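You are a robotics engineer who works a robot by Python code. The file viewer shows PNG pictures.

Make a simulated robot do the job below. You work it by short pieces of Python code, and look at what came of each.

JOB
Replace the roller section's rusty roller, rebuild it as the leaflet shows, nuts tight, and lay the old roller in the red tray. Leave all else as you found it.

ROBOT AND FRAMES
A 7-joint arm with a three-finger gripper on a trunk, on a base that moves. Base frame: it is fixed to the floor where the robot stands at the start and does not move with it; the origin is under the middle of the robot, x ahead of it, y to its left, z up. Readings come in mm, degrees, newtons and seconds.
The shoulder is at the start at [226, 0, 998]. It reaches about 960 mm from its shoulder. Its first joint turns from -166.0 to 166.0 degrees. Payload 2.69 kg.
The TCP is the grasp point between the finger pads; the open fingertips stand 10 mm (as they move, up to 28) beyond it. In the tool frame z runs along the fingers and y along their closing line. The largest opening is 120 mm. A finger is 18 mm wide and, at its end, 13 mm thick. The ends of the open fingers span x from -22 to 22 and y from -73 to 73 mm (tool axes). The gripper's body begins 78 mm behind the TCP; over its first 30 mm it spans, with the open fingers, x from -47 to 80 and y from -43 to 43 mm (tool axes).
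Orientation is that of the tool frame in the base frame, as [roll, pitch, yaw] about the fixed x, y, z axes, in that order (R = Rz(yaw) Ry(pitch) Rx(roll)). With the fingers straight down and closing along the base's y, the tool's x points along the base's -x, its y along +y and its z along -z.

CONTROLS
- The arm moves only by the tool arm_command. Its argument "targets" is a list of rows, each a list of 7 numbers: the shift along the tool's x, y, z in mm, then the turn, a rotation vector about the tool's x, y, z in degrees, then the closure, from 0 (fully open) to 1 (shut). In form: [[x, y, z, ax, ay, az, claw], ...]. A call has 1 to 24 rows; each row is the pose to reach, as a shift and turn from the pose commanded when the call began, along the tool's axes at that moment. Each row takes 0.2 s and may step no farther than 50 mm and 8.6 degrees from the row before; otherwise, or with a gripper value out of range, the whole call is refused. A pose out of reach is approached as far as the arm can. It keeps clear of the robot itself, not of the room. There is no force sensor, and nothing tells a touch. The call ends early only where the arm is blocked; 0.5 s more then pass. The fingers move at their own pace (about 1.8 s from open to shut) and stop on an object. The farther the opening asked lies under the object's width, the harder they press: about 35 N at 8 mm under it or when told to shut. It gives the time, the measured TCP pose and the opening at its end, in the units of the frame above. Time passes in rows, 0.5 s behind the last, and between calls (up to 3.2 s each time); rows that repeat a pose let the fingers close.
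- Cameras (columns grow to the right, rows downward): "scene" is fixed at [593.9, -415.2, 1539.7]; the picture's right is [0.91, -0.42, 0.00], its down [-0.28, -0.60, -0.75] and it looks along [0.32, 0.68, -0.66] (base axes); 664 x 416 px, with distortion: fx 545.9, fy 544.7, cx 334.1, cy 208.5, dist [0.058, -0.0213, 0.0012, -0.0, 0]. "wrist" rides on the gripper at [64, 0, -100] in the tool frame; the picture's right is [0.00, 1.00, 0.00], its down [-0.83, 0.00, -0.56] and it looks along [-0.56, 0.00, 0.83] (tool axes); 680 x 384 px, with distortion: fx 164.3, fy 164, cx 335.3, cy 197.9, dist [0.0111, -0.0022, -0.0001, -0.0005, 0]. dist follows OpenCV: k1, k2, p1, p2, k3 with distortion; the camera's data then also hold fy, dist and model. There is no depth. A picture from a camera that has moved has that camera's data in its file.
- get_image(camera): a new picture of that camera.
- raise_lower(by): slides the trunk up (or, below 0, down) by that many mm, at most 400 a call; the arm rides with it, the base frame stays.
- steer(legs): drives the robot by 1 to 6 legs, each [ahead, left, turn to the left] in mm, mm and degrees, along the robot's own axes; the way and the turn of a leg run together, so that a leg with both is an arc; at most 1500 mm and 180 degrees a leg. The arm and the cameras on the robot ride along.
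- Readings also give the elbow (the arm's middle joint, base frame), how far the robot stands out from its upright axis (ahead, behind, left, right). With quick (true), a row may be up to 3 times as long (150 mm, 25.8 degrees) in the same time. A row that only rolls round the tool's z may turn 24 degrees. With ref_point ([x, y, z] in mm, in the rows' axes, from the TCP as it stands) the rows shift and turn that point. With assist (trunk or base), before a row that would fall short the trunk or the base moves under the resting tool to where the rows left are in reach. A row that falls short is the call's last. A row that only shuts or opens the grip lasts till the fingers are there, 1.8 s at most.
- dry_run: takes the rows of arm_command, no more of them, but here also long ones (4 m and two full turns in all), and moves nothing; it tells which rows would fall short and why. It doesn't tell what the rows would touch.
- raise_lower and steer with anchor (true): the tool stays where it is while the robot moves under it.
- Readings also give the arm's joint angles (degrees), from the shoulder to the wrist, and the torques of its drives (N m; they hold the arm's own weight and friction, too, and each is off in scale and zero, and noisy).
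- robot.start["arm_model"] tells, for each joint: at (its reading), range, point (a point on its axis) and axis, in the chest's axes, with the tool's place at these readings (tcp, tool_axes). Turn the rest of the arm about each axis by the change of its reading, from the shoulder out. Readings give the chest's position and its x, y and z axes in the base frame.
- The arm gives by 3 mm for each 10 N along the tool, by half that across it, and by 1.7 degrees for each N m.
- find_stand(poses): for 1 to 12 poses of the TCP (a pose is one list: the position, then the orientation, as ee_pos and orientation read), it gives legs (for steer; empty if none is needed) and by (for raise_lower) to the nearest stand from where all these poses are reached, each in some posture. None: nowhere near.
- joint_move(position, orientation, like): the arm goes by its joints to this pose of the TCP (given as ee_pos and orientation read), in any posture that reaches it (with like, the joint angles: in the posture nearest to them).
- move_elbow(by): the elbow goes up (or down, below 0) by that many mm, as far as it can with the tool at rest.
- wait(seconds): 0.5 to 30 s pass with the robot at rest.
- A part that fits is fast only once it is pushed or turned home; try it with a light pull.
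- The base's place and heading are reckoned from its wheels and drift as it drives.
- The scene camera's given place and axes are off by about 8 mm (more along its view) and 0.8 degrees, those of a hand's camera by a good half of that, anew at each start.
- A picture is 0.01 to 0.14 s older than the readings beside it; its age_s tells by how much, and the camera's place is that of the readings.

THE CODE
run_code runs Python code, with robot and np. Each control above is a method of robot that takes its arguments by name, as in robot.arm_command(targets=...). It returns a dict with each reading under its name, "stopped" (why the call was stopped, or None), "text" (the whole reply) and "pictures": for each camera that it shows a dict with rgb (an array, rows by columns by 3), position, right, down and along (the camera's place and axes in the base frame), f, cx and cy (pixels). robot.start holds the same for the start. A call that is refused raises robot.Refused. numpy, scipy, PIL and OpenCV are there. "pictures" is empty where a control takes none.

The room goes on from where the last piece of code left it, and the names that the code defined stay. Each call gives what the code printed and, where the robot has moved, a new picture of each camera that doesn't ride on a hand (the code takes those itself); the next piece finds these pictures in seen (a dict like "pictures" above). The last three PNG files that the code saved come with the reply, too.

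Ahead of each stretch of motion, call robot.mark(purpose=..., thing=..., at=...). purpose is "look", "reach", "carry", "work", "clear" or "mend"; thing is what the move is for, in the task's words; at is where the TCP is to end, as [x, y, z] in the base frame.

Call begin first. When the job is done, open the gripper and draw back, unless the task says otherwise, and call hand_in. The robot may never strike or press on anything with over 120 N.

Request:
begin()

```text
The code runs in /workdir/runs/start0.
time_s: 0.0
ee_pos: [533.5, 77.0, 1101.0]
orientation: [179.9, 0.0, 179.9]
width: 120.1
joint angles: [50.2, 113.4, -48.0, 111.4, -49.0, 115.2, -100.1]
joint torques: [0.18, 13.96, 8.06, -4.32, 0.05, 0.04, 0.14]
elbow: [454.7, -231.3, 1159.9]
trunk travel left (down, up): [-575.0, 38.0]
robot x, y, heading: [-2.2, 1.5, -0.1]
stands out: [581.0, 306.0, 306.0, 306.0]
chest position: [125.3, 0.4, 998.3]
chest axes: [[1.0, 0.0, 0.0], [0.0, 1.0, 0.0], [0.0, 0.0, 1.0]]
at 0 s; pictures: scene
```

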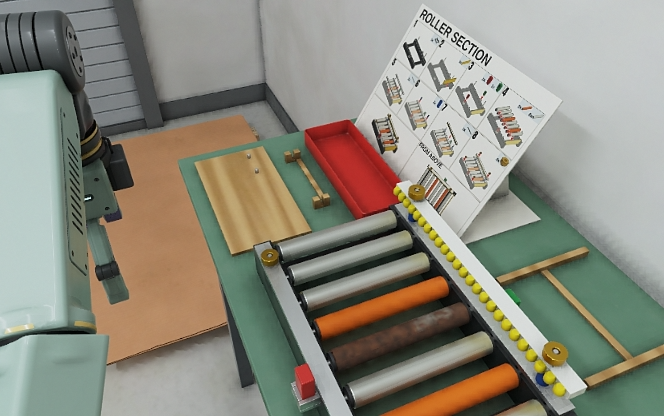

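```python
from PIL import Image
import json
print({k:v for k,v in robot.start.items() if k not in('pictures','text')})
r=robot.get_image(camera='wrist'); p=r['pictures']['wrist']
print({k:v for k,v in p.items() if k!='rgb'})
Image.fromarray(p['rgb']).resize((1360,768),Image.LANCZOS).save('w.png')
r=robot.get_image(camera='scene'); p=r['pictures']['scene']
print({k:v for k,v in p.items() if k!='rgb'})
Image.fromarray(p['rgb']).resize((1992,1248),Image.LANCZOS).save('s.png')
Image.fromarray(p['rgb'][0:240,350:580]).resize((1380,1440),Image.LANCZOS).save('l.png')
```

```text
{'stopped': None, 'time_s': 0.0, 'ee_pos': [533.5, 77.0, 1101.0], 'orientation': [179.9, 0.0, 179.9], 'width': 120.1, 'joint angles': [50.2, 113.4, -48.0, 111.4, -49.0, 115.2, -100.1], 'joint torques': [0.18, 13.96, 8.06, -4.32, 0.05, 0.04, 0.14], 'elbow': [454.7, -231.3, 1159.9], 'trunk travel left (down, up)': [-575.0, 38.0], 'robot x, y, heading': [-2.2, 1.5, -0.1], 'stands out': [581.0, 306.0, 306.0, 306.0], 'chest position': [125.3, 0.4, 998.3], 'chest axes': [[1.0, 0.0, 0.0], [0.0, 1.0, 0.0], [0.0, 0.0, 1.0]], 'arm_model': {'at': [50.18, 113.37, -48.05, 111.38, -48.96, 115.16, -100.08], 'range': [[-164.0, 164.0], [-66.0, 124.0], [-147.0, 147.0], [2.0, 147.0], [-164.0, 164.0], [-115.0, 115.0], [-172.0, 172.0]], 'point': [[100.0, 0.0, 100.0], [100.0, 0.0, 0.0], [163.5, -76.1, 42.8], [325.8, -229.8, 164.4], [368.6, -141.7, 234.5], [407.7, 76.2, 339.0], [407.6, 76.3, 269.0]], 'axis': [[0.0, 0.0, -1.0], [-0.768, -0.6404, 0.0], [0.5879, -0.705, 0.3966], [-0.7023, -0.2016, 0.6827], [0.1594, 0.8902, 0.4269], [-0.9844, 0.1759, 0.0009], [-0.0005, 0.002, -1.0]], 'slides': [False, False, False, False, False, False, False], 'tcp': [407.5, 76.7, 103.6], 'tool_axes': [[-1.0, 0.0008, 0.0005], [0.0008, 1.0, 0.002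], [-0.0005, 0.002, -1.0]]}}
{'position': array([ 468. ,   76.3, 1200.5]), 'right': array([-0.0038,  1.    ,  0.0021]), 'down': array([0.8317, 0.0019, 0.5552]), 'along': array([ 0.5552,  0.0038, -0.8317]), 'f': 164.3, 'cx': 335.3, 'cy': 197.9, 'fy': 164.0, 'dist': array([ 0.0111, -0.0022, -0.0001, -0.0005,  0.    ]), 'model': 'radial', 'age_s': 0.023}
{'position': array([ 593.9, -415.2, 1539.7]), 'right': array([ 0.906 , -0.4232,  0.    ]), 'down': array([-0.2805, -0.6004, -0.7489]), 'along': array([ 0.317 ,  0.6785, -0.6627]), 'f': 545.9, 'cx': 334.1, 'cy': 208.5, 'fy': 544.7, 'dist': array([ 0.058 , -0.0213,  0.0012, -0.    ,  0.    ]), 'model': 'radial', 'age_s': 0.022}
at 0 s; pictures: w.png, s.png, l.png
```

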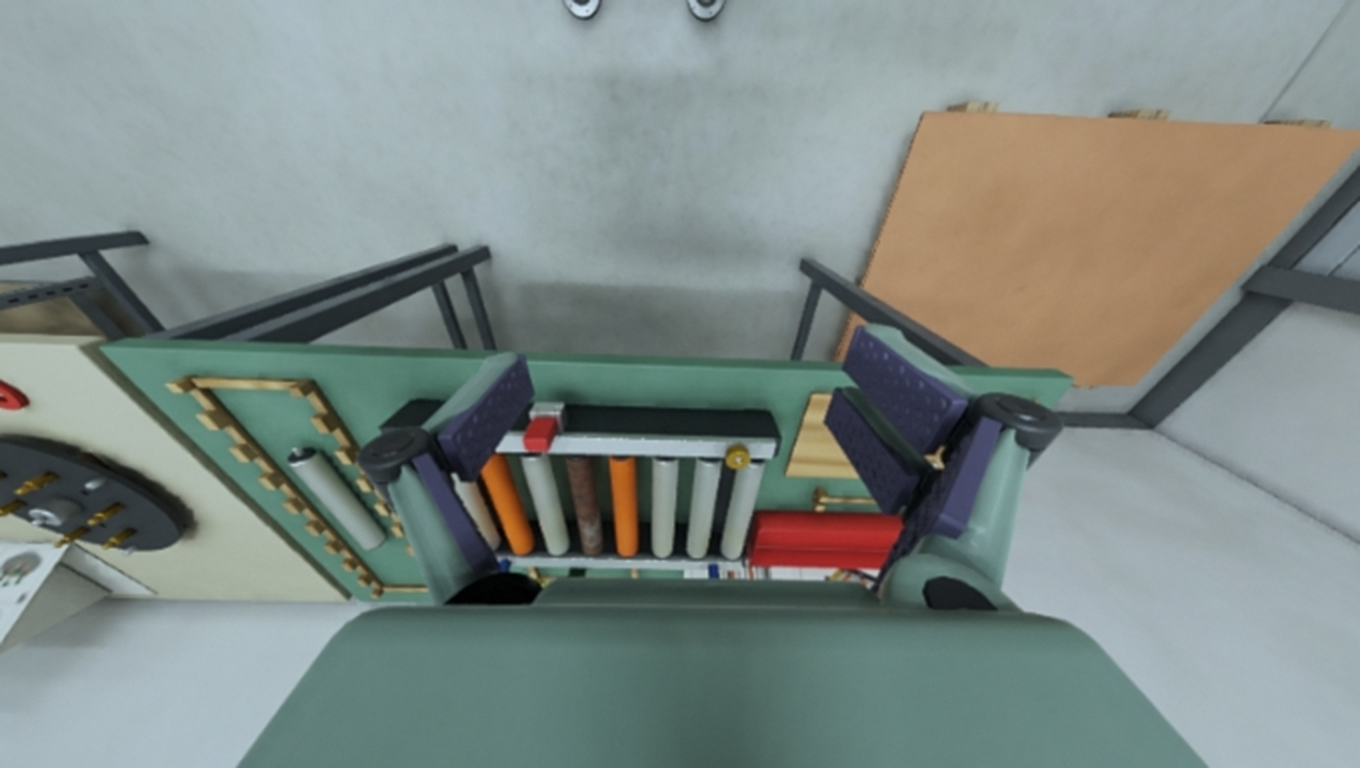

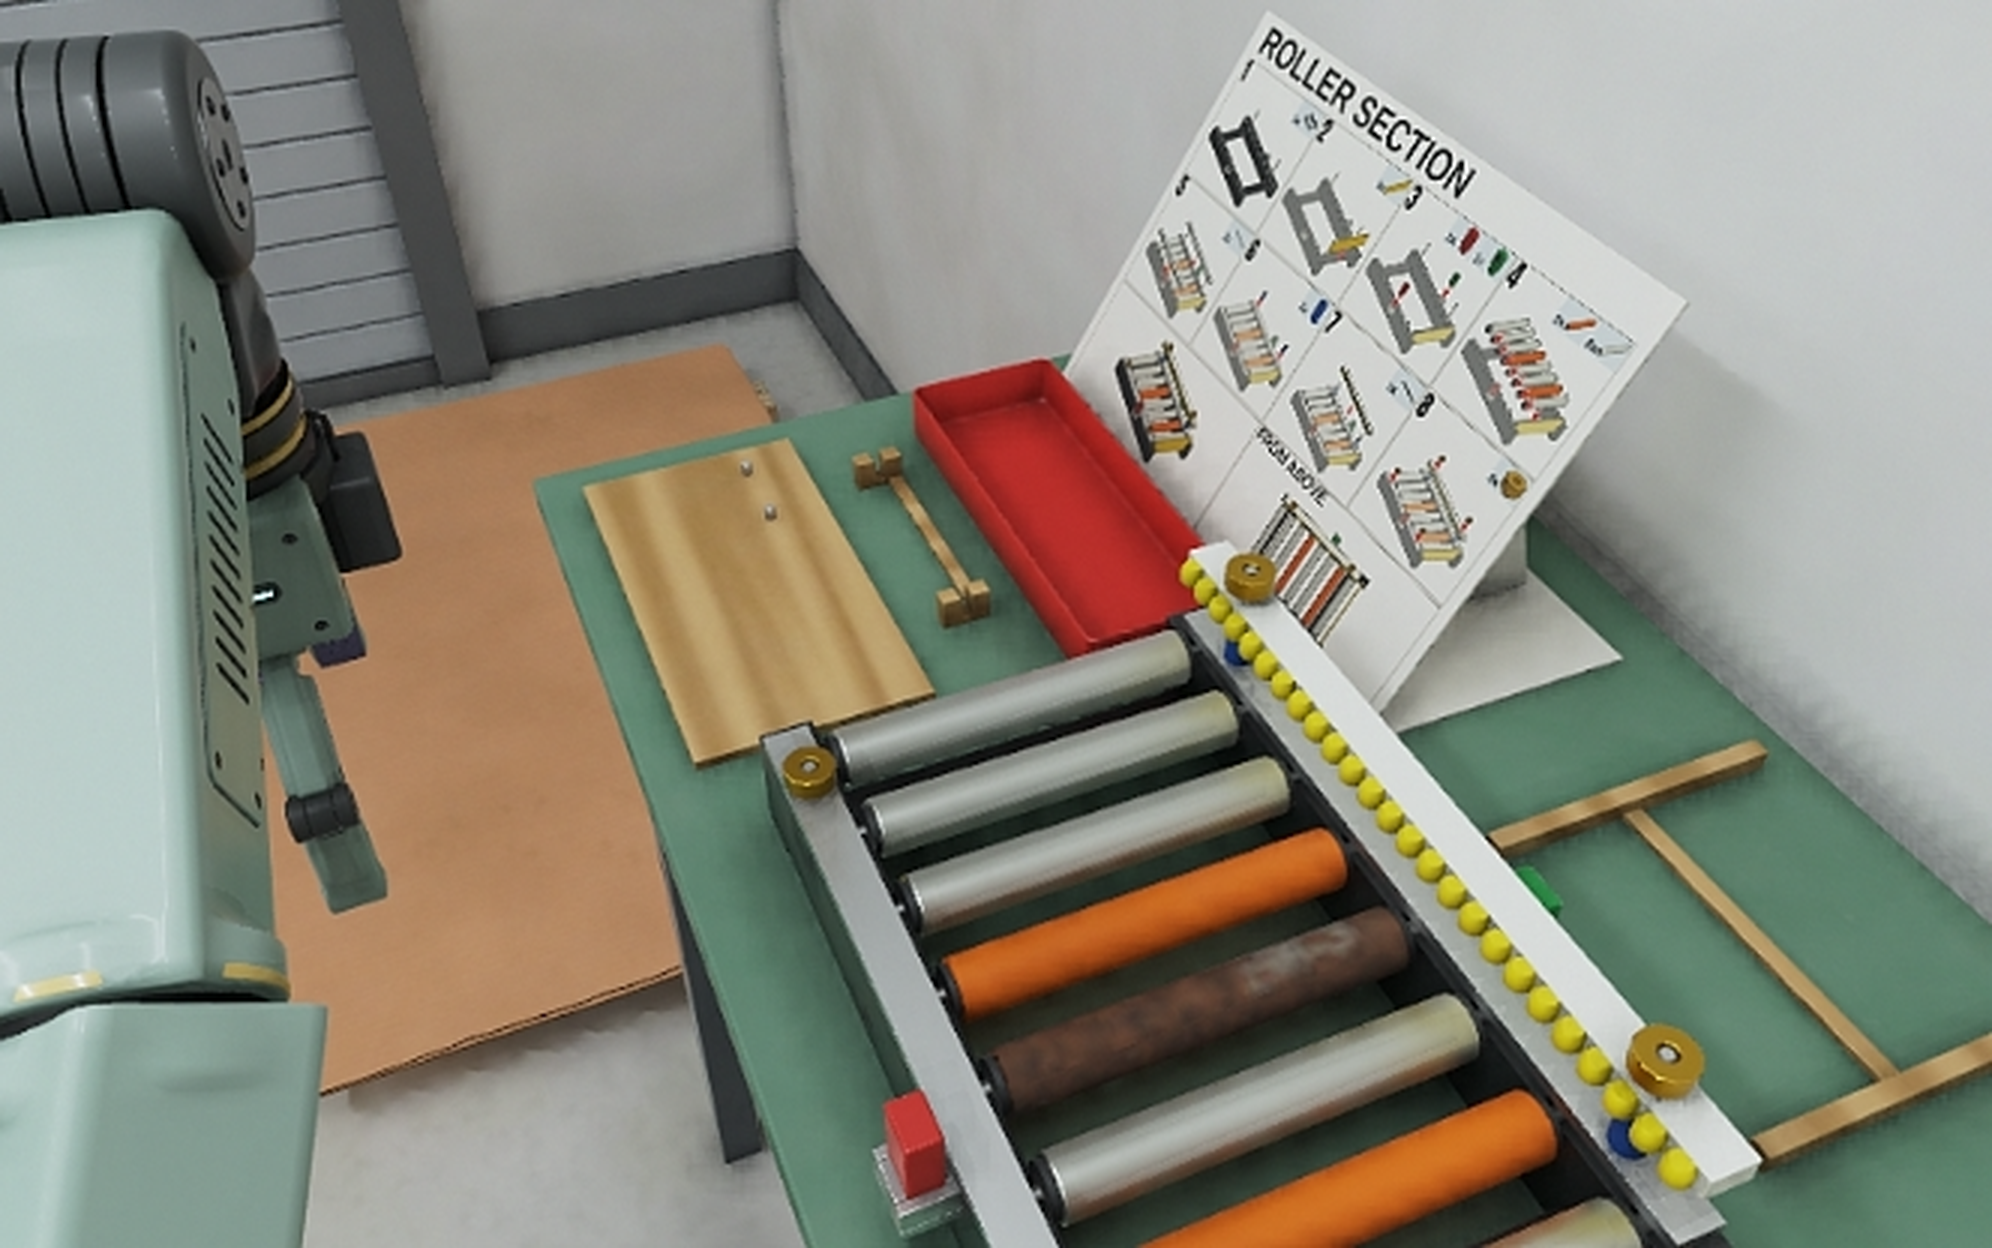

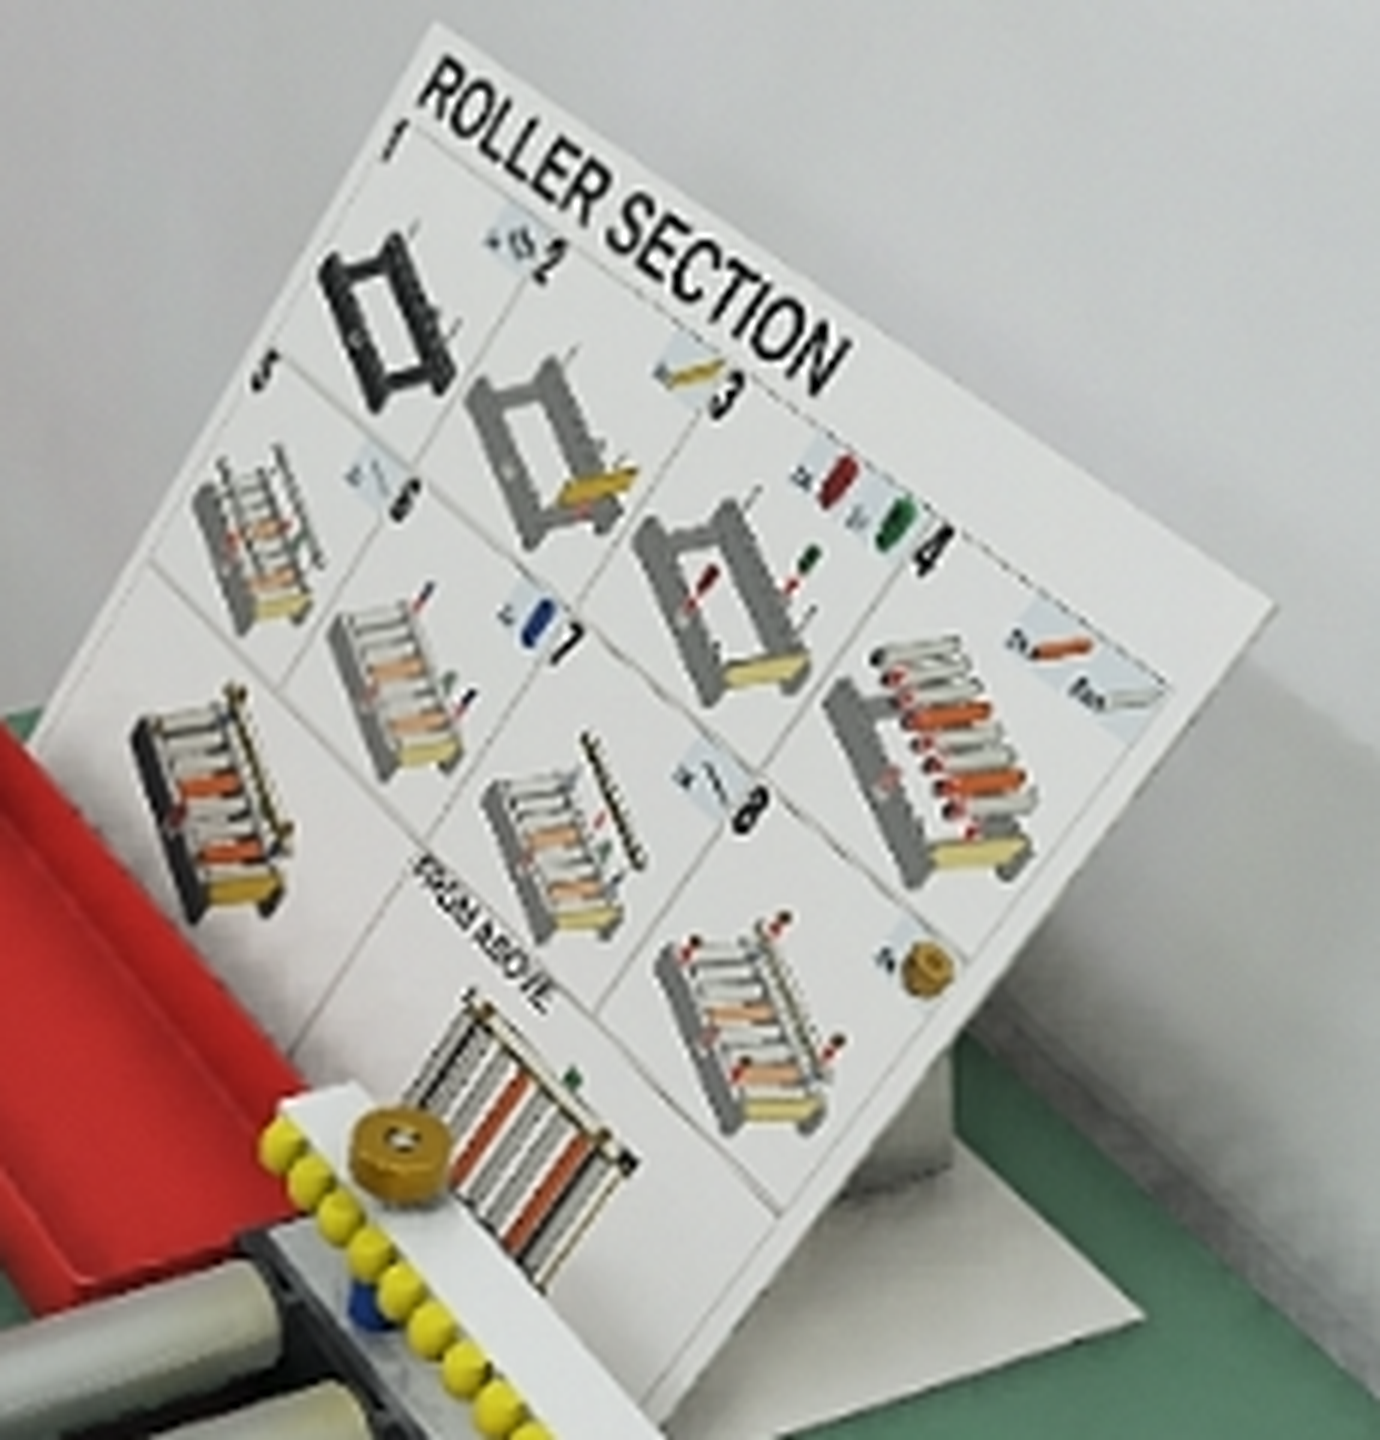

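```python
import cv2
from scipy.spatial.transform import Rotation as Rot
np.set_printoptions(precision=1,suppress=True,linewidth=150)
def KD(p): return np.array([[p['f'],0,p['cx']],[0,p['fy'],p['cy']],[0,0,1.]]),np.array(p['dist'],float)
def CR(p):
    M=np.array([p['right'],p['down'],p['along']],float).T
    u,s,vt=np.linalg.svd(M); return u@vt
def ray(p,uv):
    K,D=KD(p); n=cv2.undistortPoints(np.array(uv,float).reshape(-1,1,2),K,D).reshape(-1,2)
    d=np.c_[n,np.ones(len(n))]@CR(p).T
    d/=np.linalg.norm(d,axis=1)[:,None]
    return d[0] if np.ndim(uv)==1 else d
def proj(p,X):
    K,D=KD(p); X=np.array(X,float); c=(X.reshape(-1,3)-p['position'])@CR(p)
    x=c[:,0]/c[:,2]; y=c[:,1]/c[:,2]; r2=x*x+y*y
    k=1+D[0]*r2+D[1]*r2*r2+D[4]*r2**3
    xd=x*k+2*D[2]*x*y+D[3]*(r2+2*x*x); yd=y*k+D[2]*(r2+2*y*y)+2*D[3]*x*y
    uv=np.c_[K[0,0]*xd+K[0,2],K[1,1]*yd+K[1,2]]
    uv[(c[:,2]<=0)|(r2>9)]=-1e4
    return uv[0] if X.ndim==1 else uv
def onz(p,uv,z):
    d=ray(p,uv); o=np.array(p['position'],float)
    if d.ndim==1: return o+d*(z-o[2])/d[2]
    return o+d*((z-o[2])/d[:,2])[:,None]
def tri(obs):
    A=np.zeros((3,3));b=np.zeros(3)
    for p,uv in obs:
        d=ray(p,uv);P=np.eye(3)-np.outer(d,d);A+=P;b+=P@p['position']
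    X=np.linalg.solve(A,b)
    return X,[np.round(proj(p,X)-uv,1) for p,uv in obs]
from PIL import ImageDraw
def crop(p,box,s,name,pts=None,grid=10):
    x0,y0,x1,y1=[int(v) for v in box]
    im=Image.fromarray(p['rgb']).crop((x0,y0,x1,y1)).resize(((x1-x0)*s,(y1-y0)*s),Image.BICUBIC)
    d=ImageDraw.Draw(im)
    if grid:
        for x in range((x0//grid+1)*grid,x1,grid):
            X=(x-x0+.5)*s; d.line([X,0,X,8],fill=(255,255,0)); d.text((X+2,8),str(x),fill=(255,255,0))
        for y in range((y0//grid+1)*grid,y1,grid):
            Y=(y-y0+.5)*s; d.line([0,Y,8,Y],fill=(255,255,0)); d.text((10,Y-5),str(y),fill=(255,255,0))
    if pts is not None:
        for u,v in np.array(pts).reshape(-1,2):
            X=(u-x0+.5)*s;Y=(v-y0+.5)*s; d.ellipse([X-2,Y-2,X+2,Y+2],fill=(255,0,255))
    if name: im.save(name)
    return im
def ortho(p,z,xr,yr,s,name,grid=50):
    # up = +x, left = +y
    xs=np.arange(xr[1],xr[0],-1/s); ys=np.arange(yr[1],yr[0],-1/s)
    Y,X=np.meshgrid(ys,xs); uv=proj(p,np.c_[X.ravel(),Y.ravel(),np.full(X.size,z)]).astype(np.float32)
    im=cv2.remap(p['rgb'],uv[:,0].reshape(X.shape),uv[:,1].reshape(X.shape),cv2.INTER_CUBIC)
    im=Image.fromarray(im); d=ImageDraw.Draw(im)
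    for x in range(int(np.ceil(xr[0]/grid))*grid,int(xr[1]),grid):
        v=(xr[1]-x)*s; d.text((2,v-5),str(x),fill=(255,255,0))
        for y in range(int(np.ceil(yr[0]/grid))*grid,int(yr[1]),grid):
            u=(yr[1]-y)*s; d.line([u-3,v,u+3,v],fill=(255,0,255)); d.line([u,v-3,u,v+3],fill=(255,0,255))
    for y in range(int(np.ceil(yr[0]/grid))*grid,int(yr[1]),grid):
        d.text(((yr[1]-y)*s-8,2),str(y),fill=(255,255,0))
    if name: im.save(name)
    return im
S0=robot.get_image(camera='scene')['pictures']['scene']; W0=robot.get_image(camera='wrist')['pictures']['wrist']
print(tri([(S0,(269.7,255.3)),(W0,(369,229))]))
print(tri([(S0,(178.5,160.3)),(W0,(536,188))]))
print(tri([(S0,(232,254.5)),(W0,(406,197))]))
crop(W0,(60,160,280,310),7,'a.png');crop(W0,(240,160,460,310),7,'b.png')
```

```text
(array([751.1, 161. , 916.2]), [array([-0.5,  2.3]), array([1. , 1.3])])
(array([698.2, 633.9, 804.5]), [array([0. , 0.1]), array([0.1, 0. ])])
(array([713.2, 270.4, 832.3]), [array([-0.4,  1.6]), array([0.7, 0.9])])
at 0 s; pictures: a.png, b.png
```

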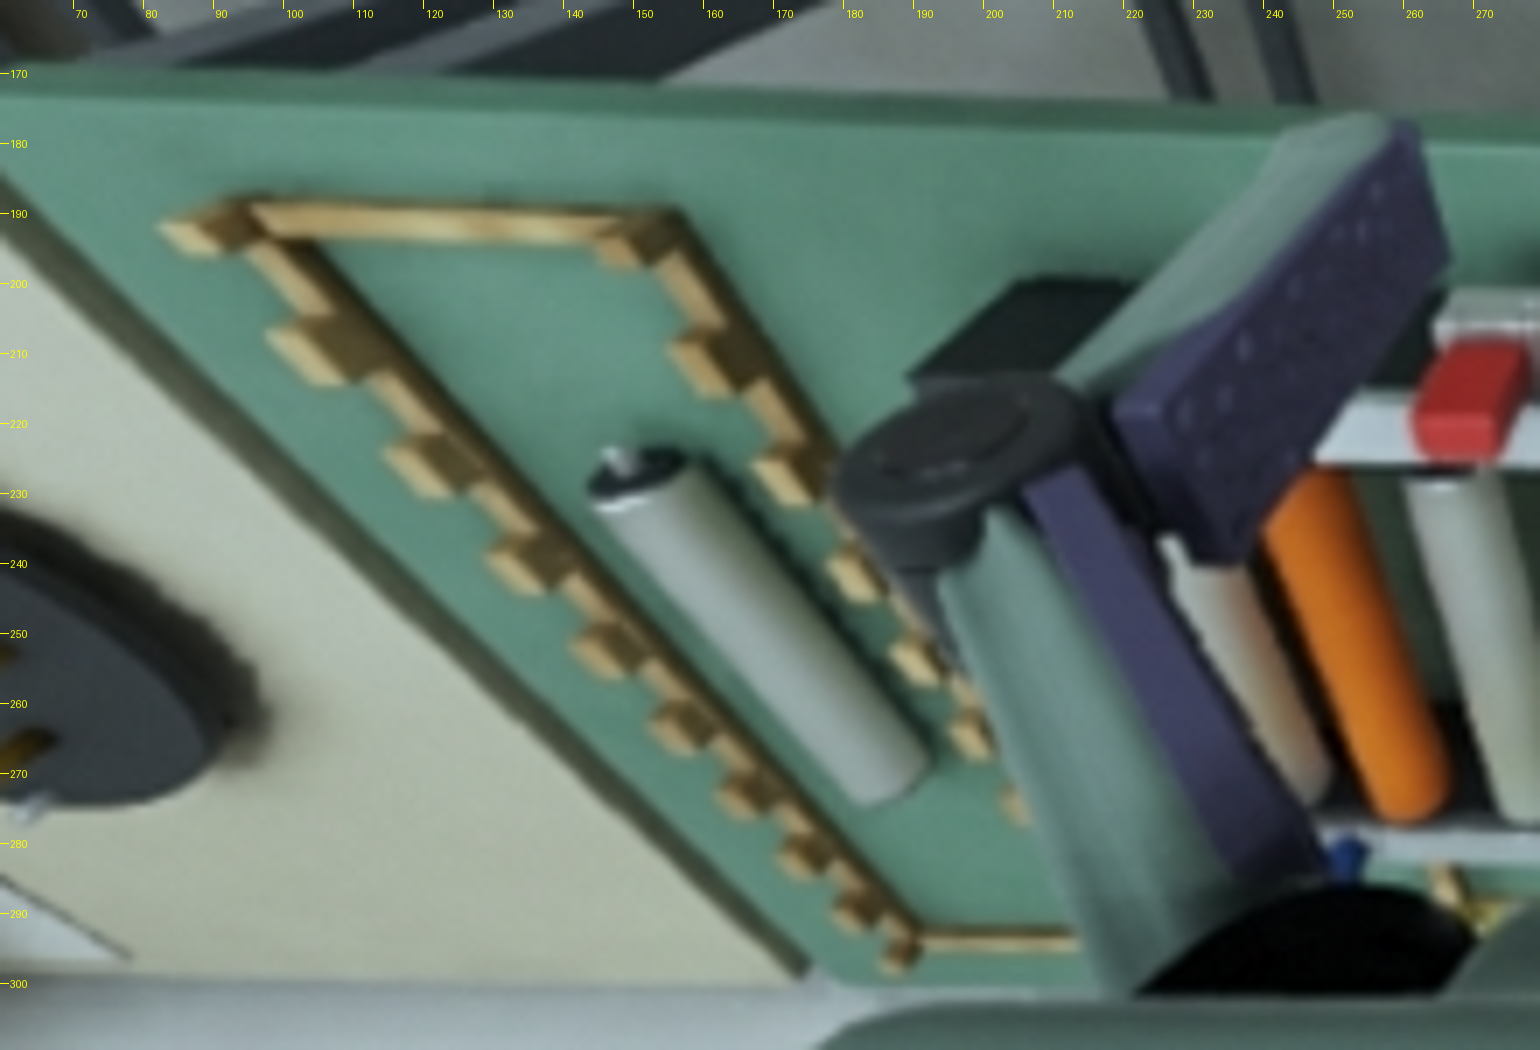

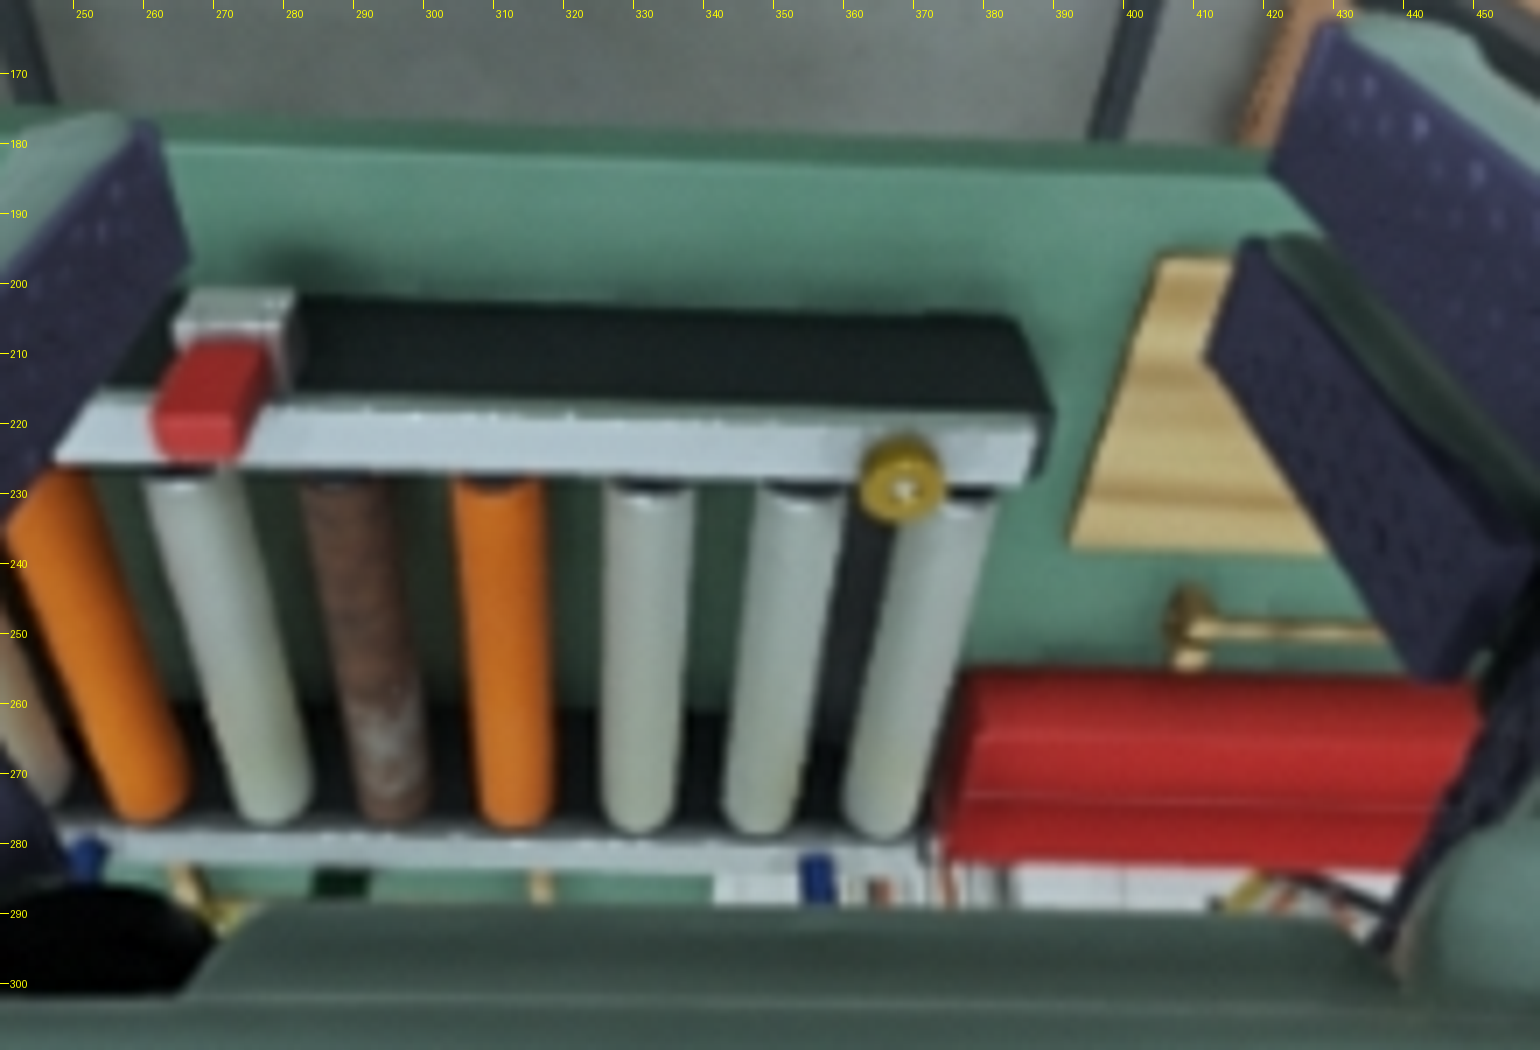

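```python
ortho(S0,815,(620,1400),(-350,750),1.4,'a.png')
ortho(W0,815,(620,1400),(-800,750),1.1,'b.png')
ortho(S0,895,(680,1100),(-300,280),2.6,'c.png')
```

```text
at 0 s; pictures: a.png, b.png, c.png
```

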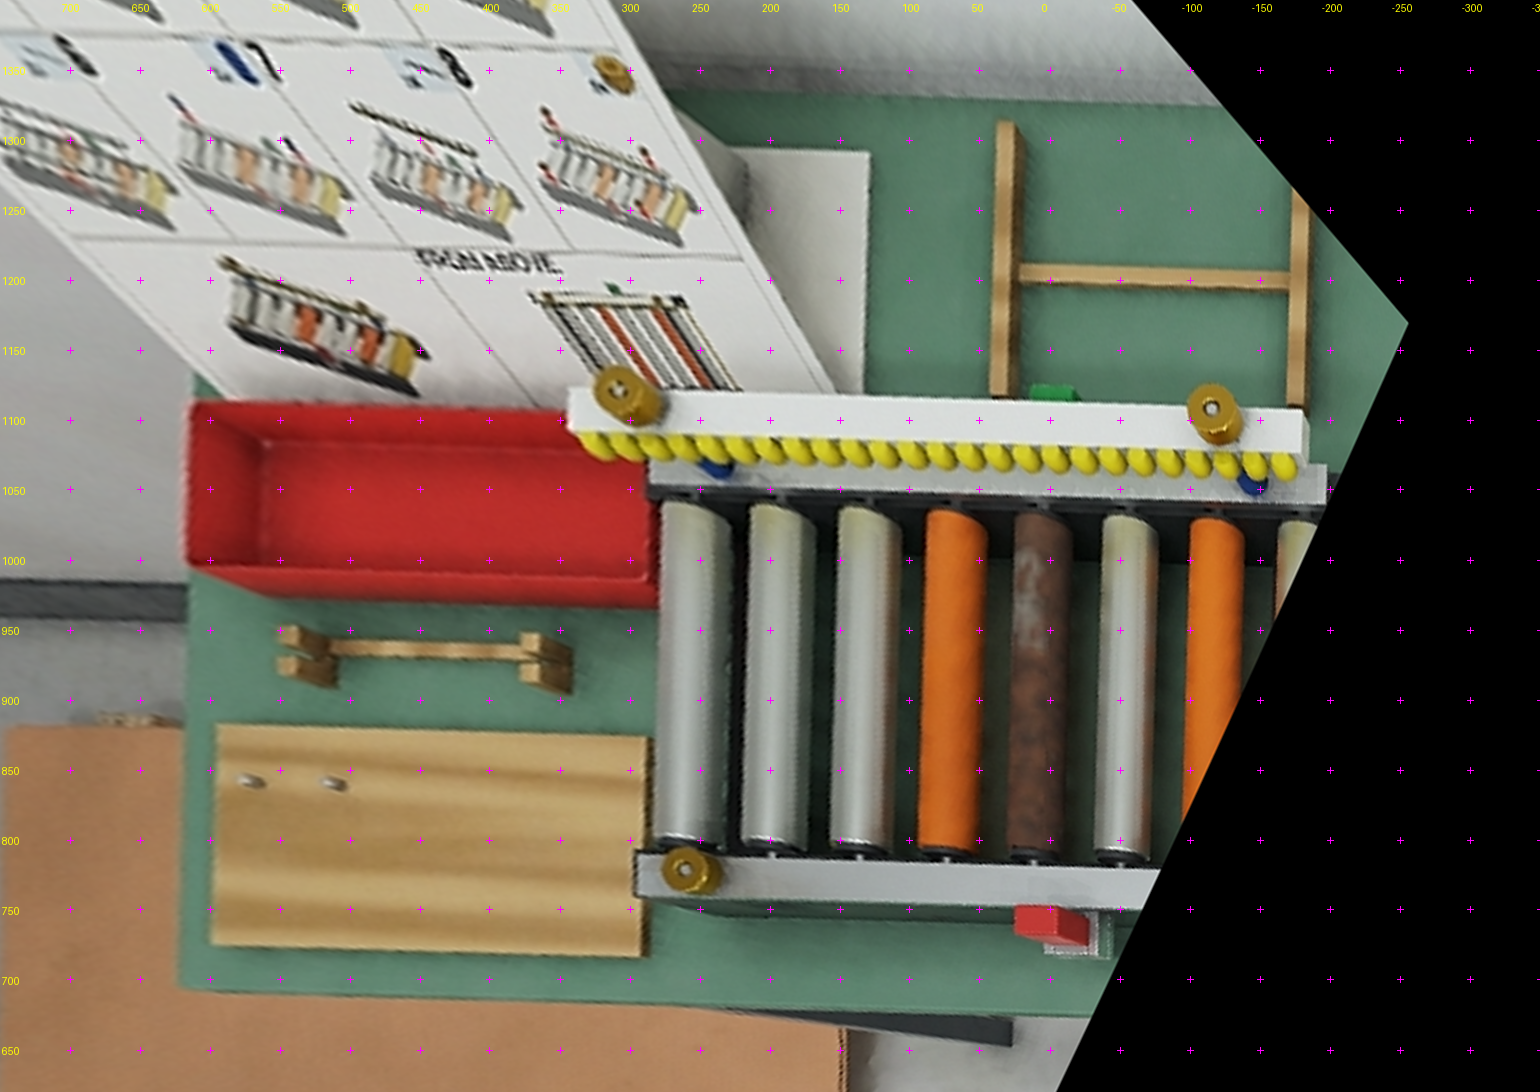

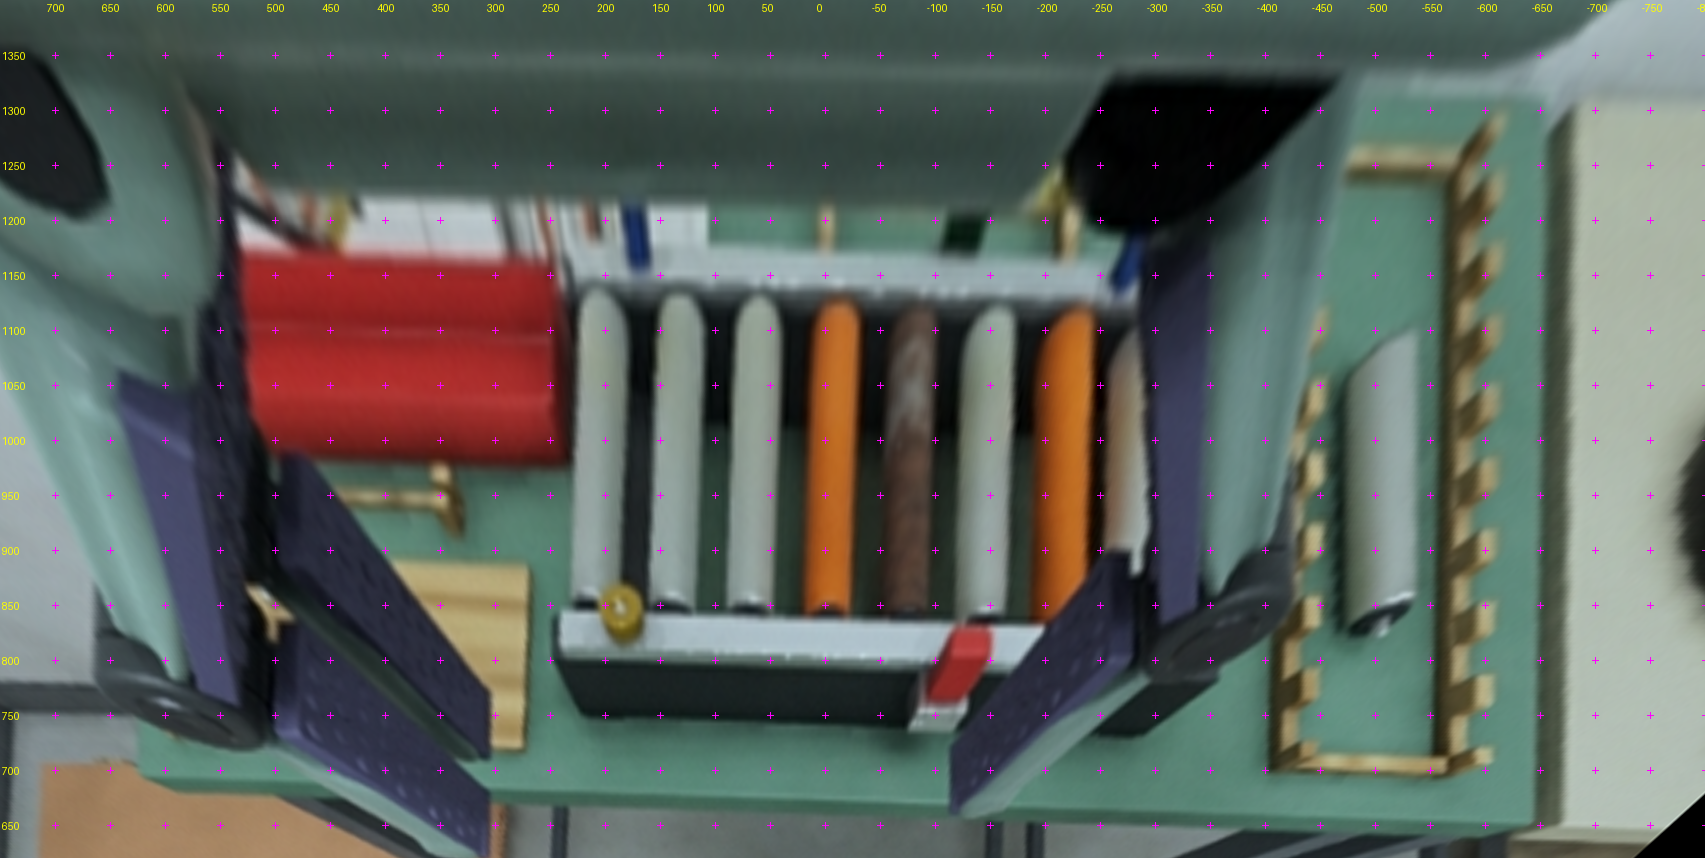

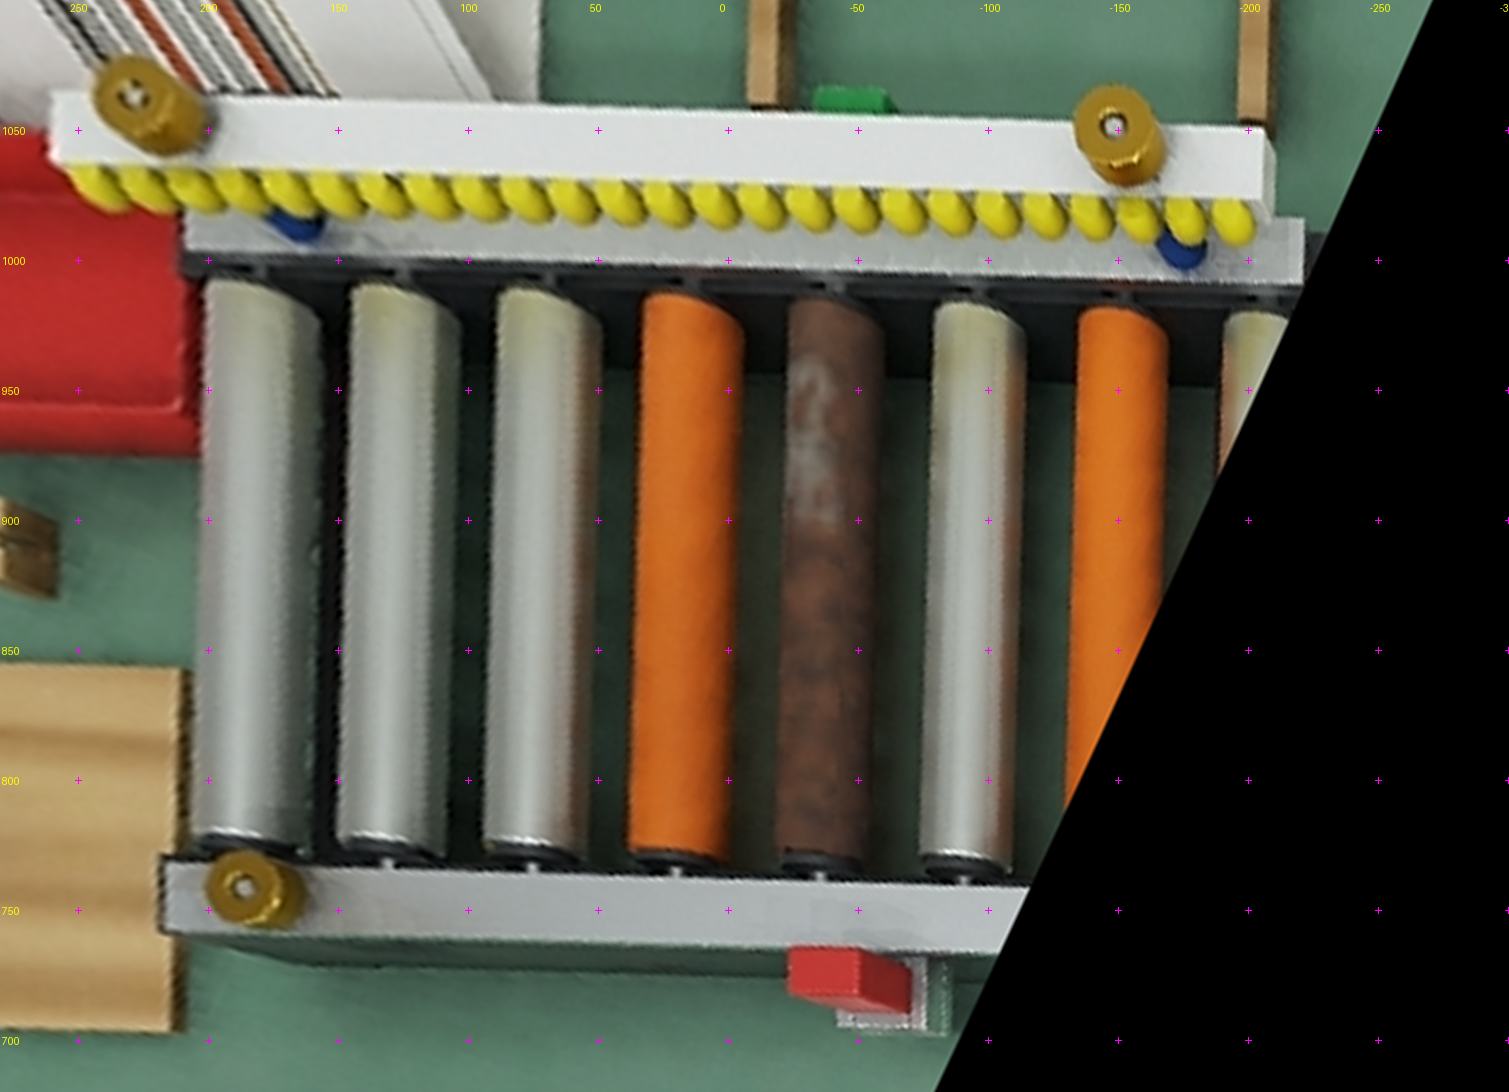

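```python
AM=robot.start['arm_model']
q0=np.array(AM['at']);PT=np.array(AM['point']);AX=np.array(AM['axis']);AX/=np.linalg.norm(AX,axis=1)[:,None]
RNG=np.array(AM['range'])
T0=np.eye(4);T0[:3,:3]=np.array(AM['tool_axes']).T;T0[:3,3]=AM['tcp']
def fk(q,allp=False):
    T=np.eye(4);pts=[]
    for i in range(7):
        pts.append(T[:3,:3]@PT[i]+T[:3,3])
        R=Rot.from_rotvec(AX[i]*np.radians(q[i]-q0[i])).as_matrix()
        A=np.eye(4);A[:3,:3]=R;A[:3,3]=PT[i]-R@PT[i];T=T@A
    return (T@T0,np.array(pts)) if allp else T@T0
from scipy.optimize import least_squares
def Rdown(yaw): return Rot.from_euler('xyz',[180,0,yaw],degrees=True).as_matrix()
def ik(pos,R,chest,qs,w=0.02):
    def f(q):
        T=fk(q);return np.r_[T[:3,3]+chest-pos,Rot.from_matrix(T[:3,:3]@R.T).as_rotvec()*300,w*(q-qs)]
    s=least_squares(f,np.clip(qs,RNG[:,0]+.01,RNG[:,1]-.01),bounds=(RNG[:,0],RNG[:,1]))
    return s.x,np.linalg.norm(s.fun[:6])
poses={'NL':(752,165,935,180),'NR':(742,-185,935,180),'NLhi':(752,165,1020,180),'nbar':(747,-10,925,90),'nbar-':(747,-10,925,-90),'nbarhi':(747,-10,1060,90),'FL':(1010,160,1060,180),'rail':(1005,-10,1060,90),'pin':(842,560,870,180),'pinhi':(842,560,980,180),'H':(1230,-85,860,90),'Hhi':(1230,-85,980,90),'new':(930,-495,850,180),'tray':(1030,400,860,90),'tray-':(1030,400,860,-90),'trayhi':(1030,400,980,-90)}
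for bx in (280,330):
  for dz in (0,35):
    print(bx,dz)
    for k,v in poses.items():
        ch=np.array([127+bx,0,998+dz])
        q,e=ik(np.array(v[:3]),Rdown(v[3]),ch,q0)
        print('  ',k,q,round(e,1),fk(q,True)[1][3]+ch)
print(robot.find_stand(poses=[[*poses[k][:3],180,0,poses[k][3]] for k in ['NL','NR','nbarhi','FL','rail','pinhi','H','Hhi','new','trayhi']])['text'])
print(onz(W0,(402,131),0),onz(W0,(243,126),0),onz(W0,(226,124),0))
```

```text
280 0
   NL [ 40.3 108.9 -64.2 134.8 -58.6  93.7 -80.2] 0.0 [ 783.5 -192.9 1128.9]
   NR [ 100.2   88.1  -56.2  134.2  -66.4  115.  -141.3] 0.0 [ 471.8 -359.9 1005.4]
   NLhi [ 41.7 116.1 -55.2 125.6 -48.3  99.2 -84.2] 0.0 [ 761.1 -187.4 1174.4]
   nbar [ 86.8 115.  -60.1 143.9 -52.   85.7 -27.6] 0.0 [ 555.4 -316.7 1165.9]
   nbar- [  59.3   86.7  -50.   147.   -57.2  115.  -172. ] 45.5 [ 714.5 -296.3  999.7]
   nbarhi [ 89.6 122.4 -44.4 127.4 -36.7  98.8 -33.8] 0.0 [ 534.  -290.2 1212.2]
   FL [  24.9  112.4  -70.4   77.4  -70.7  112.6 -119.7] 0.0 [ 818.8 -108.2 1146. ]
   rail [ 50.2 118.7 -74.5  84.6 -61.7 106.2 -47.5] 0.0 [ 732.5 -217.4 1178.9]
   pin [-29.2  98.5 -86.   59.  -84.7  97.8 -91.1] 0.0 [ 800.1  204.5 1053.6]
   pinhi [-34.3 107.4 -83.6  47.3 -81.2 106.3 -96.2] 0.0 [ 770.3  221.7 1109.1]
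   H [ 12.4  97.6 -88.6  11.3 -90.   96.7 -91. ] 8.7 [ 863.   -42.3 1046.2]
   Hhi [ 12.6 106.6 -86.4  11.2 -90.6 103.7 -90.9] 29.0 [ 850.7  -40.5 1103.1]
   new [  87.4   97.8  -87.2   83.5  -90.    91.2 -172. ] 91.6 [ 558.2 -354.5 1048.4]
   tray [ -8.4  98.1 -87.3  57.3 -84.6  96.6 -23.7] 0.0 [ 854.1   87.1 1050.5]
   tray- [   0.5   99.   -87.5   84.5  -90.    90.5 -172. ] 107.0 [ 862.5   32.4 1056.1]
   trayhi [  -2.1   99.6  -71.    79.2  -90.   106.4 -172. ] 120.0 [ 858.5   46.4 1069.5]
280 35
   NL [ 39.5 105.4 -68.7 137.7 -64.1  92.3 -78.4] 0.0 [ 793.2 -193.1 1140.8]
   NR [ 100.8   83.3  -60.1  137.1  -71.8  115.  -141.5] 0.0 [ 469.5 -358.9 1008.3]
   NLhi [ 41.3 113.3 -58.6 129.7 -52.1  96.7 -82.6] 0.0 [ 769.9 -190.7 1192.1]
   nbar [ 84.8 112.1 -66.  147.  -58.3  83.7 -24.9] 0.2 [ 568.7 -323.8 1181.8]
   nbar- [  58.5   84.3  -56.1  147.   -62.5  115.  -172. ] 49.6 [ 720.4 -291.6 1016.7]
   nbarhi [ 89.4 120.5 -47.5 132.3 -39.6  95.1 -32.6] 0.0 [ 536.2 -297.9 1236.1]
   FL [  26.5  109.5  -71.8   82.   -72.1  109.8 -118.1] 0.0 [ 822.5 -119.7 1163.3]
   rail [ 51.3 115.8 -75.7  89.  -63.7 103.3 -45.9] 0.0 [ 734.  -228.6 1197.4]
   pin [-28.5  95.6 -87.1  60.9 -86.5  95.3 -90.3] 0.0 [ 804.8  201.9 1070.1]
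   pinhi [-32.1 104.6 -84.1  52.2 -81.8 103.4 -94. ] 0.0 [ 782.8  214.3 1126.9]
   H [ 12.4  94.8 -89.   11.4 -90.1  94.3 -91. ] 5.7 [ 864.8  -42.7 1064. ]
   Hhi [ 12.5 104.1 -87.3  11.3 -90.1 101.8 -91. ] 21.5 [ 855.2  -41.1 1122. ]
   new [  87.4   97.8  -92.3   84.2  -90.    86.2 -172. ] 88.9 [ 558.2 -354.9 1080.4]
   tray [ -7.8  95.1 -88.   59.  -86.7  94.3 -23. ] 0.0 [ 857.4   83.5 1066.1]
   tray- [   0.5   99.3  -92.8   85.3  -90.    85.3 -172. ] 103.8 [ 862.8   32.4 1089.4]
   trayhi [  -1.    99.1  -75.4   81.1  -90.   102.1 -172. ] 115.8 [ 860.3   40.6 1098.8]
330 0
   NL [ 40.8 112.8 -60.4 140.8 -53.2  89.3 -74.2] 0.0 [ 823.  -189.3 1153.7]
   NR [ 108.8   87.4  -52.9  139.9  -61.6  115.  -143.4] 0.0 [ 467.3 -350.4 1003. ]
   NLhi [ 43.5 119.3 -50.3 131.  -42.4  95.7 -79.2] 0.0 [ 795.4 -188.8 1193.8]
   nbar [ 99.3 124.  -53.3 147.  -41.1  79.5 -36.1] 18.9 [ 538.4 -287.4 1216.8]
   nbar- [  60.7   87.9  -45.9  147.   -49.3  115.  -172. ] 36.1 [ 755.7 -302.  1009.2]
   nbarhi [ 95.6 120.  -36.  132.8 -31.1 100.1 -31.5] 0.0 [ 548.8 -298.  1202.8]
   FL [  29.6  112.5  -67.    88.5  -66.3  111.8 -111.8] 0.0 [ 857.6 -133.3 1148.5]
   rail [ 58.4 121.5 -71.4  95.1 -56.  102.9 -44. ] 0.0 [ 743.3 -238.9 1195.6]
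   pin [-28.8  98.8 -85.7  67.6 -83.4  97.3 -82.9] 0.0 [ 851.6  201.8 1055.7]
   pinhi [-32.6 107.9 -82.7  57.6 -78.4 105.4 -87. ] 0.0 [ 825.5  213.6 1112.6]
   H [ 31.7  97.4 -86.4  48.6 -86.8  97.5 -72.7] 0.0 [ 879.  -157.5 1046.2]
   Hhi [ 23.6 107.1 -85.   31.3 -85.2 107.1 -80.8] 0.0 [ 885.6 -105.2 1106.6]
   new [  93.8   97.   -85.6   90.   -90.    92.9 -172. ] 89.1 [ 568.3 -358.5 1044.8]
   tray [ -4.2  99.2 -87.4  71.  -82.1  95.4 -14.2] 0.0 [ 908.5   61.5 1056.9]
   tray- [   0.    96.   -83.    87.6  -90.    95.7 -172. ] 77.9 [ 914.5   34.9 1040.1]
   trayhi [  -3.9   97.   -66.5   81.5  -90.   111.9 -172. ] 88.0 [ 909.6   56.5 1055.7]
330 35
   NL [ 39.2 109.3 -65.6 143.9 -59.3  87.9 -71.6] 0.0 [ 836.9 -186.6 1165.8]
   NR [ 109.6   82.7  -57.5  143.   -67.4  115.  -143.7] 0.0 [ 464.6 -348.6 1005.9]
   NLhi [ 42.7 116.8 -54.  135.4 -46.3  92.7 -77.3] 0.0 [ 805.7 -190.3 1213.9]
   nbar [ 93.8 124.  -62.5 147.  -46.3  76.8 -34.6] 36.3 [ 569.1 -290.8 1247.7]
   nbar- [  59.5   85.3  -52.7  147.   -55.1  115.  -172. ] 52.7 [ 764.  -296.5 1024.6]
   nbarhi [ 95.5 118.1 -38.9 138.  -33.9  96.3 -30.5] 0.0 [ 550.  -305.4 1226.6]
   FL [  30.8  109.6  -68.7   92.8  -68.1  109.  -110.5] 0.0 [ 861.4 -143.2 1165.8]
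   rail [ 59.  118.5 -73.   99.4 -58.6 100.1 -42.3] 0.0 [ 746.3 -249.4 1214. ]
   pin [-28.2  95.8 -86.9  69.3 -85.6  95.  -82.2] 0.0 [ 855.8  200.1 1071.4]
   pinhi [-31.  105.  -83.5  61.7 -79.6 102.7 -85.3] 0.0 [ 836.1  208.5 1130.2]
   H [ 32.6  94.6 -87.4  50.5 -88.1  94.9 -71.8] 0.0 [ 878.3 -163.3 1063.3]
   Hhi [ 27.3 104.2 -84.9  38.9 -84.9 104.2 -77.1] 0.0 [ 882.6 -128.3 1124.1]
   new [  94.    97.8  -91.3   90.8  -90.    87.2 -172. ] 86.4 [ 567.5 -358.4 1080.8]
   tray [ -3.8  95.7 -88.1  72.4 -85.1  93.6 -13.5] 0.0 [ 911.9   59.1 1070. ]
   tray- [   0.4   96.4  -88.4   88.5  -90.    90.4 -172. ] 75.6 [ 914.9   32.9 1073.9]
   trayhi [  -2.5   96.3  -70.9   83.7  -90.   107.6 -172. ] 84.6 [ 911.8   48.6 1083.8]
legs: [[375.0, 75.0, 0.0], [0.0, 0.0, -15.0]]
by: 0.0
[712.8 539.8   0. ] [ 685.5 -544.    -0. ] [ 673.9 -653.4    0. ]
at 0 s; pictures: scene
```

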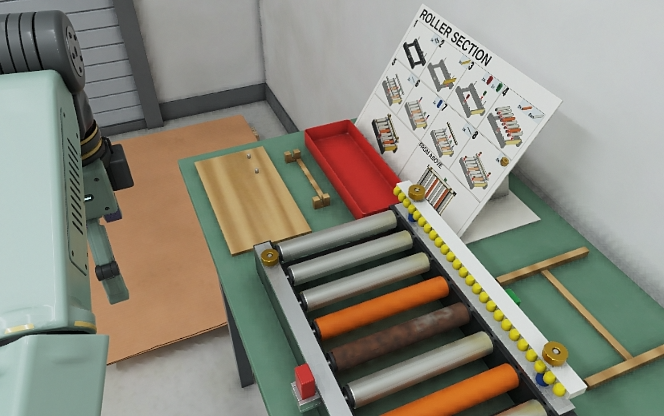

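```python
PICS={}
def snap(name,cam='wrist'):
    r=robot.get_image(camera=cam);p=dict(r['pictures'][cam]);p['ee']=np.array(r.get('ee_pos',ST['ee_pos']));p['ori']=np.array(r.get('orientation',ST['orientation']));p['width']=r.get('width',ST['width']);PICS[name]=p;return p
def show(r):
    print({k:r[k] for k in ('stopped','time_s','ee_pos','orientation','width','joint angles','joint torques','elbow','chest position','robot x, y, heading') if k in r})
robot.mark(purpose='reach',thing='roller section nuts',at=[833,77,1101])
ST=robot.steer(legs=[[300,0,0]]);show(ST)
W1=snap('W1')
print(robot.get_image(camera='wrist').keys())
crop(W1,(0,0,680,384),2,'a.png',grid=50)
crop(W1,(180,60,480,300),5,'b.png')
```

```text
{'stopped': None, 'time_s': 2.3, 'ee_pos': [834.3, 73.8, 1101.3], 'orientation': [179.9, -0.1, 179.6], 'width': 120.1, 'joint angles': [50.2, 113.4, -48.0, 111.4, -49.0, 115.2, -100.1], 'joint torques': [0.17, 13.85, 8.14, -3.82, 0.05, 0.04, 0.11], 'elbow': [752.1, -229.5, 1162.5], 'chest position': [427.4, -0.3, 997.7], 'robot x, y, heading': [302.2, 2.5, -0.4]}
dict_keys(['stopped', 'text', 'taken', 'pictures'])
at 2 s; pictures: scene, a.png, b.png
```

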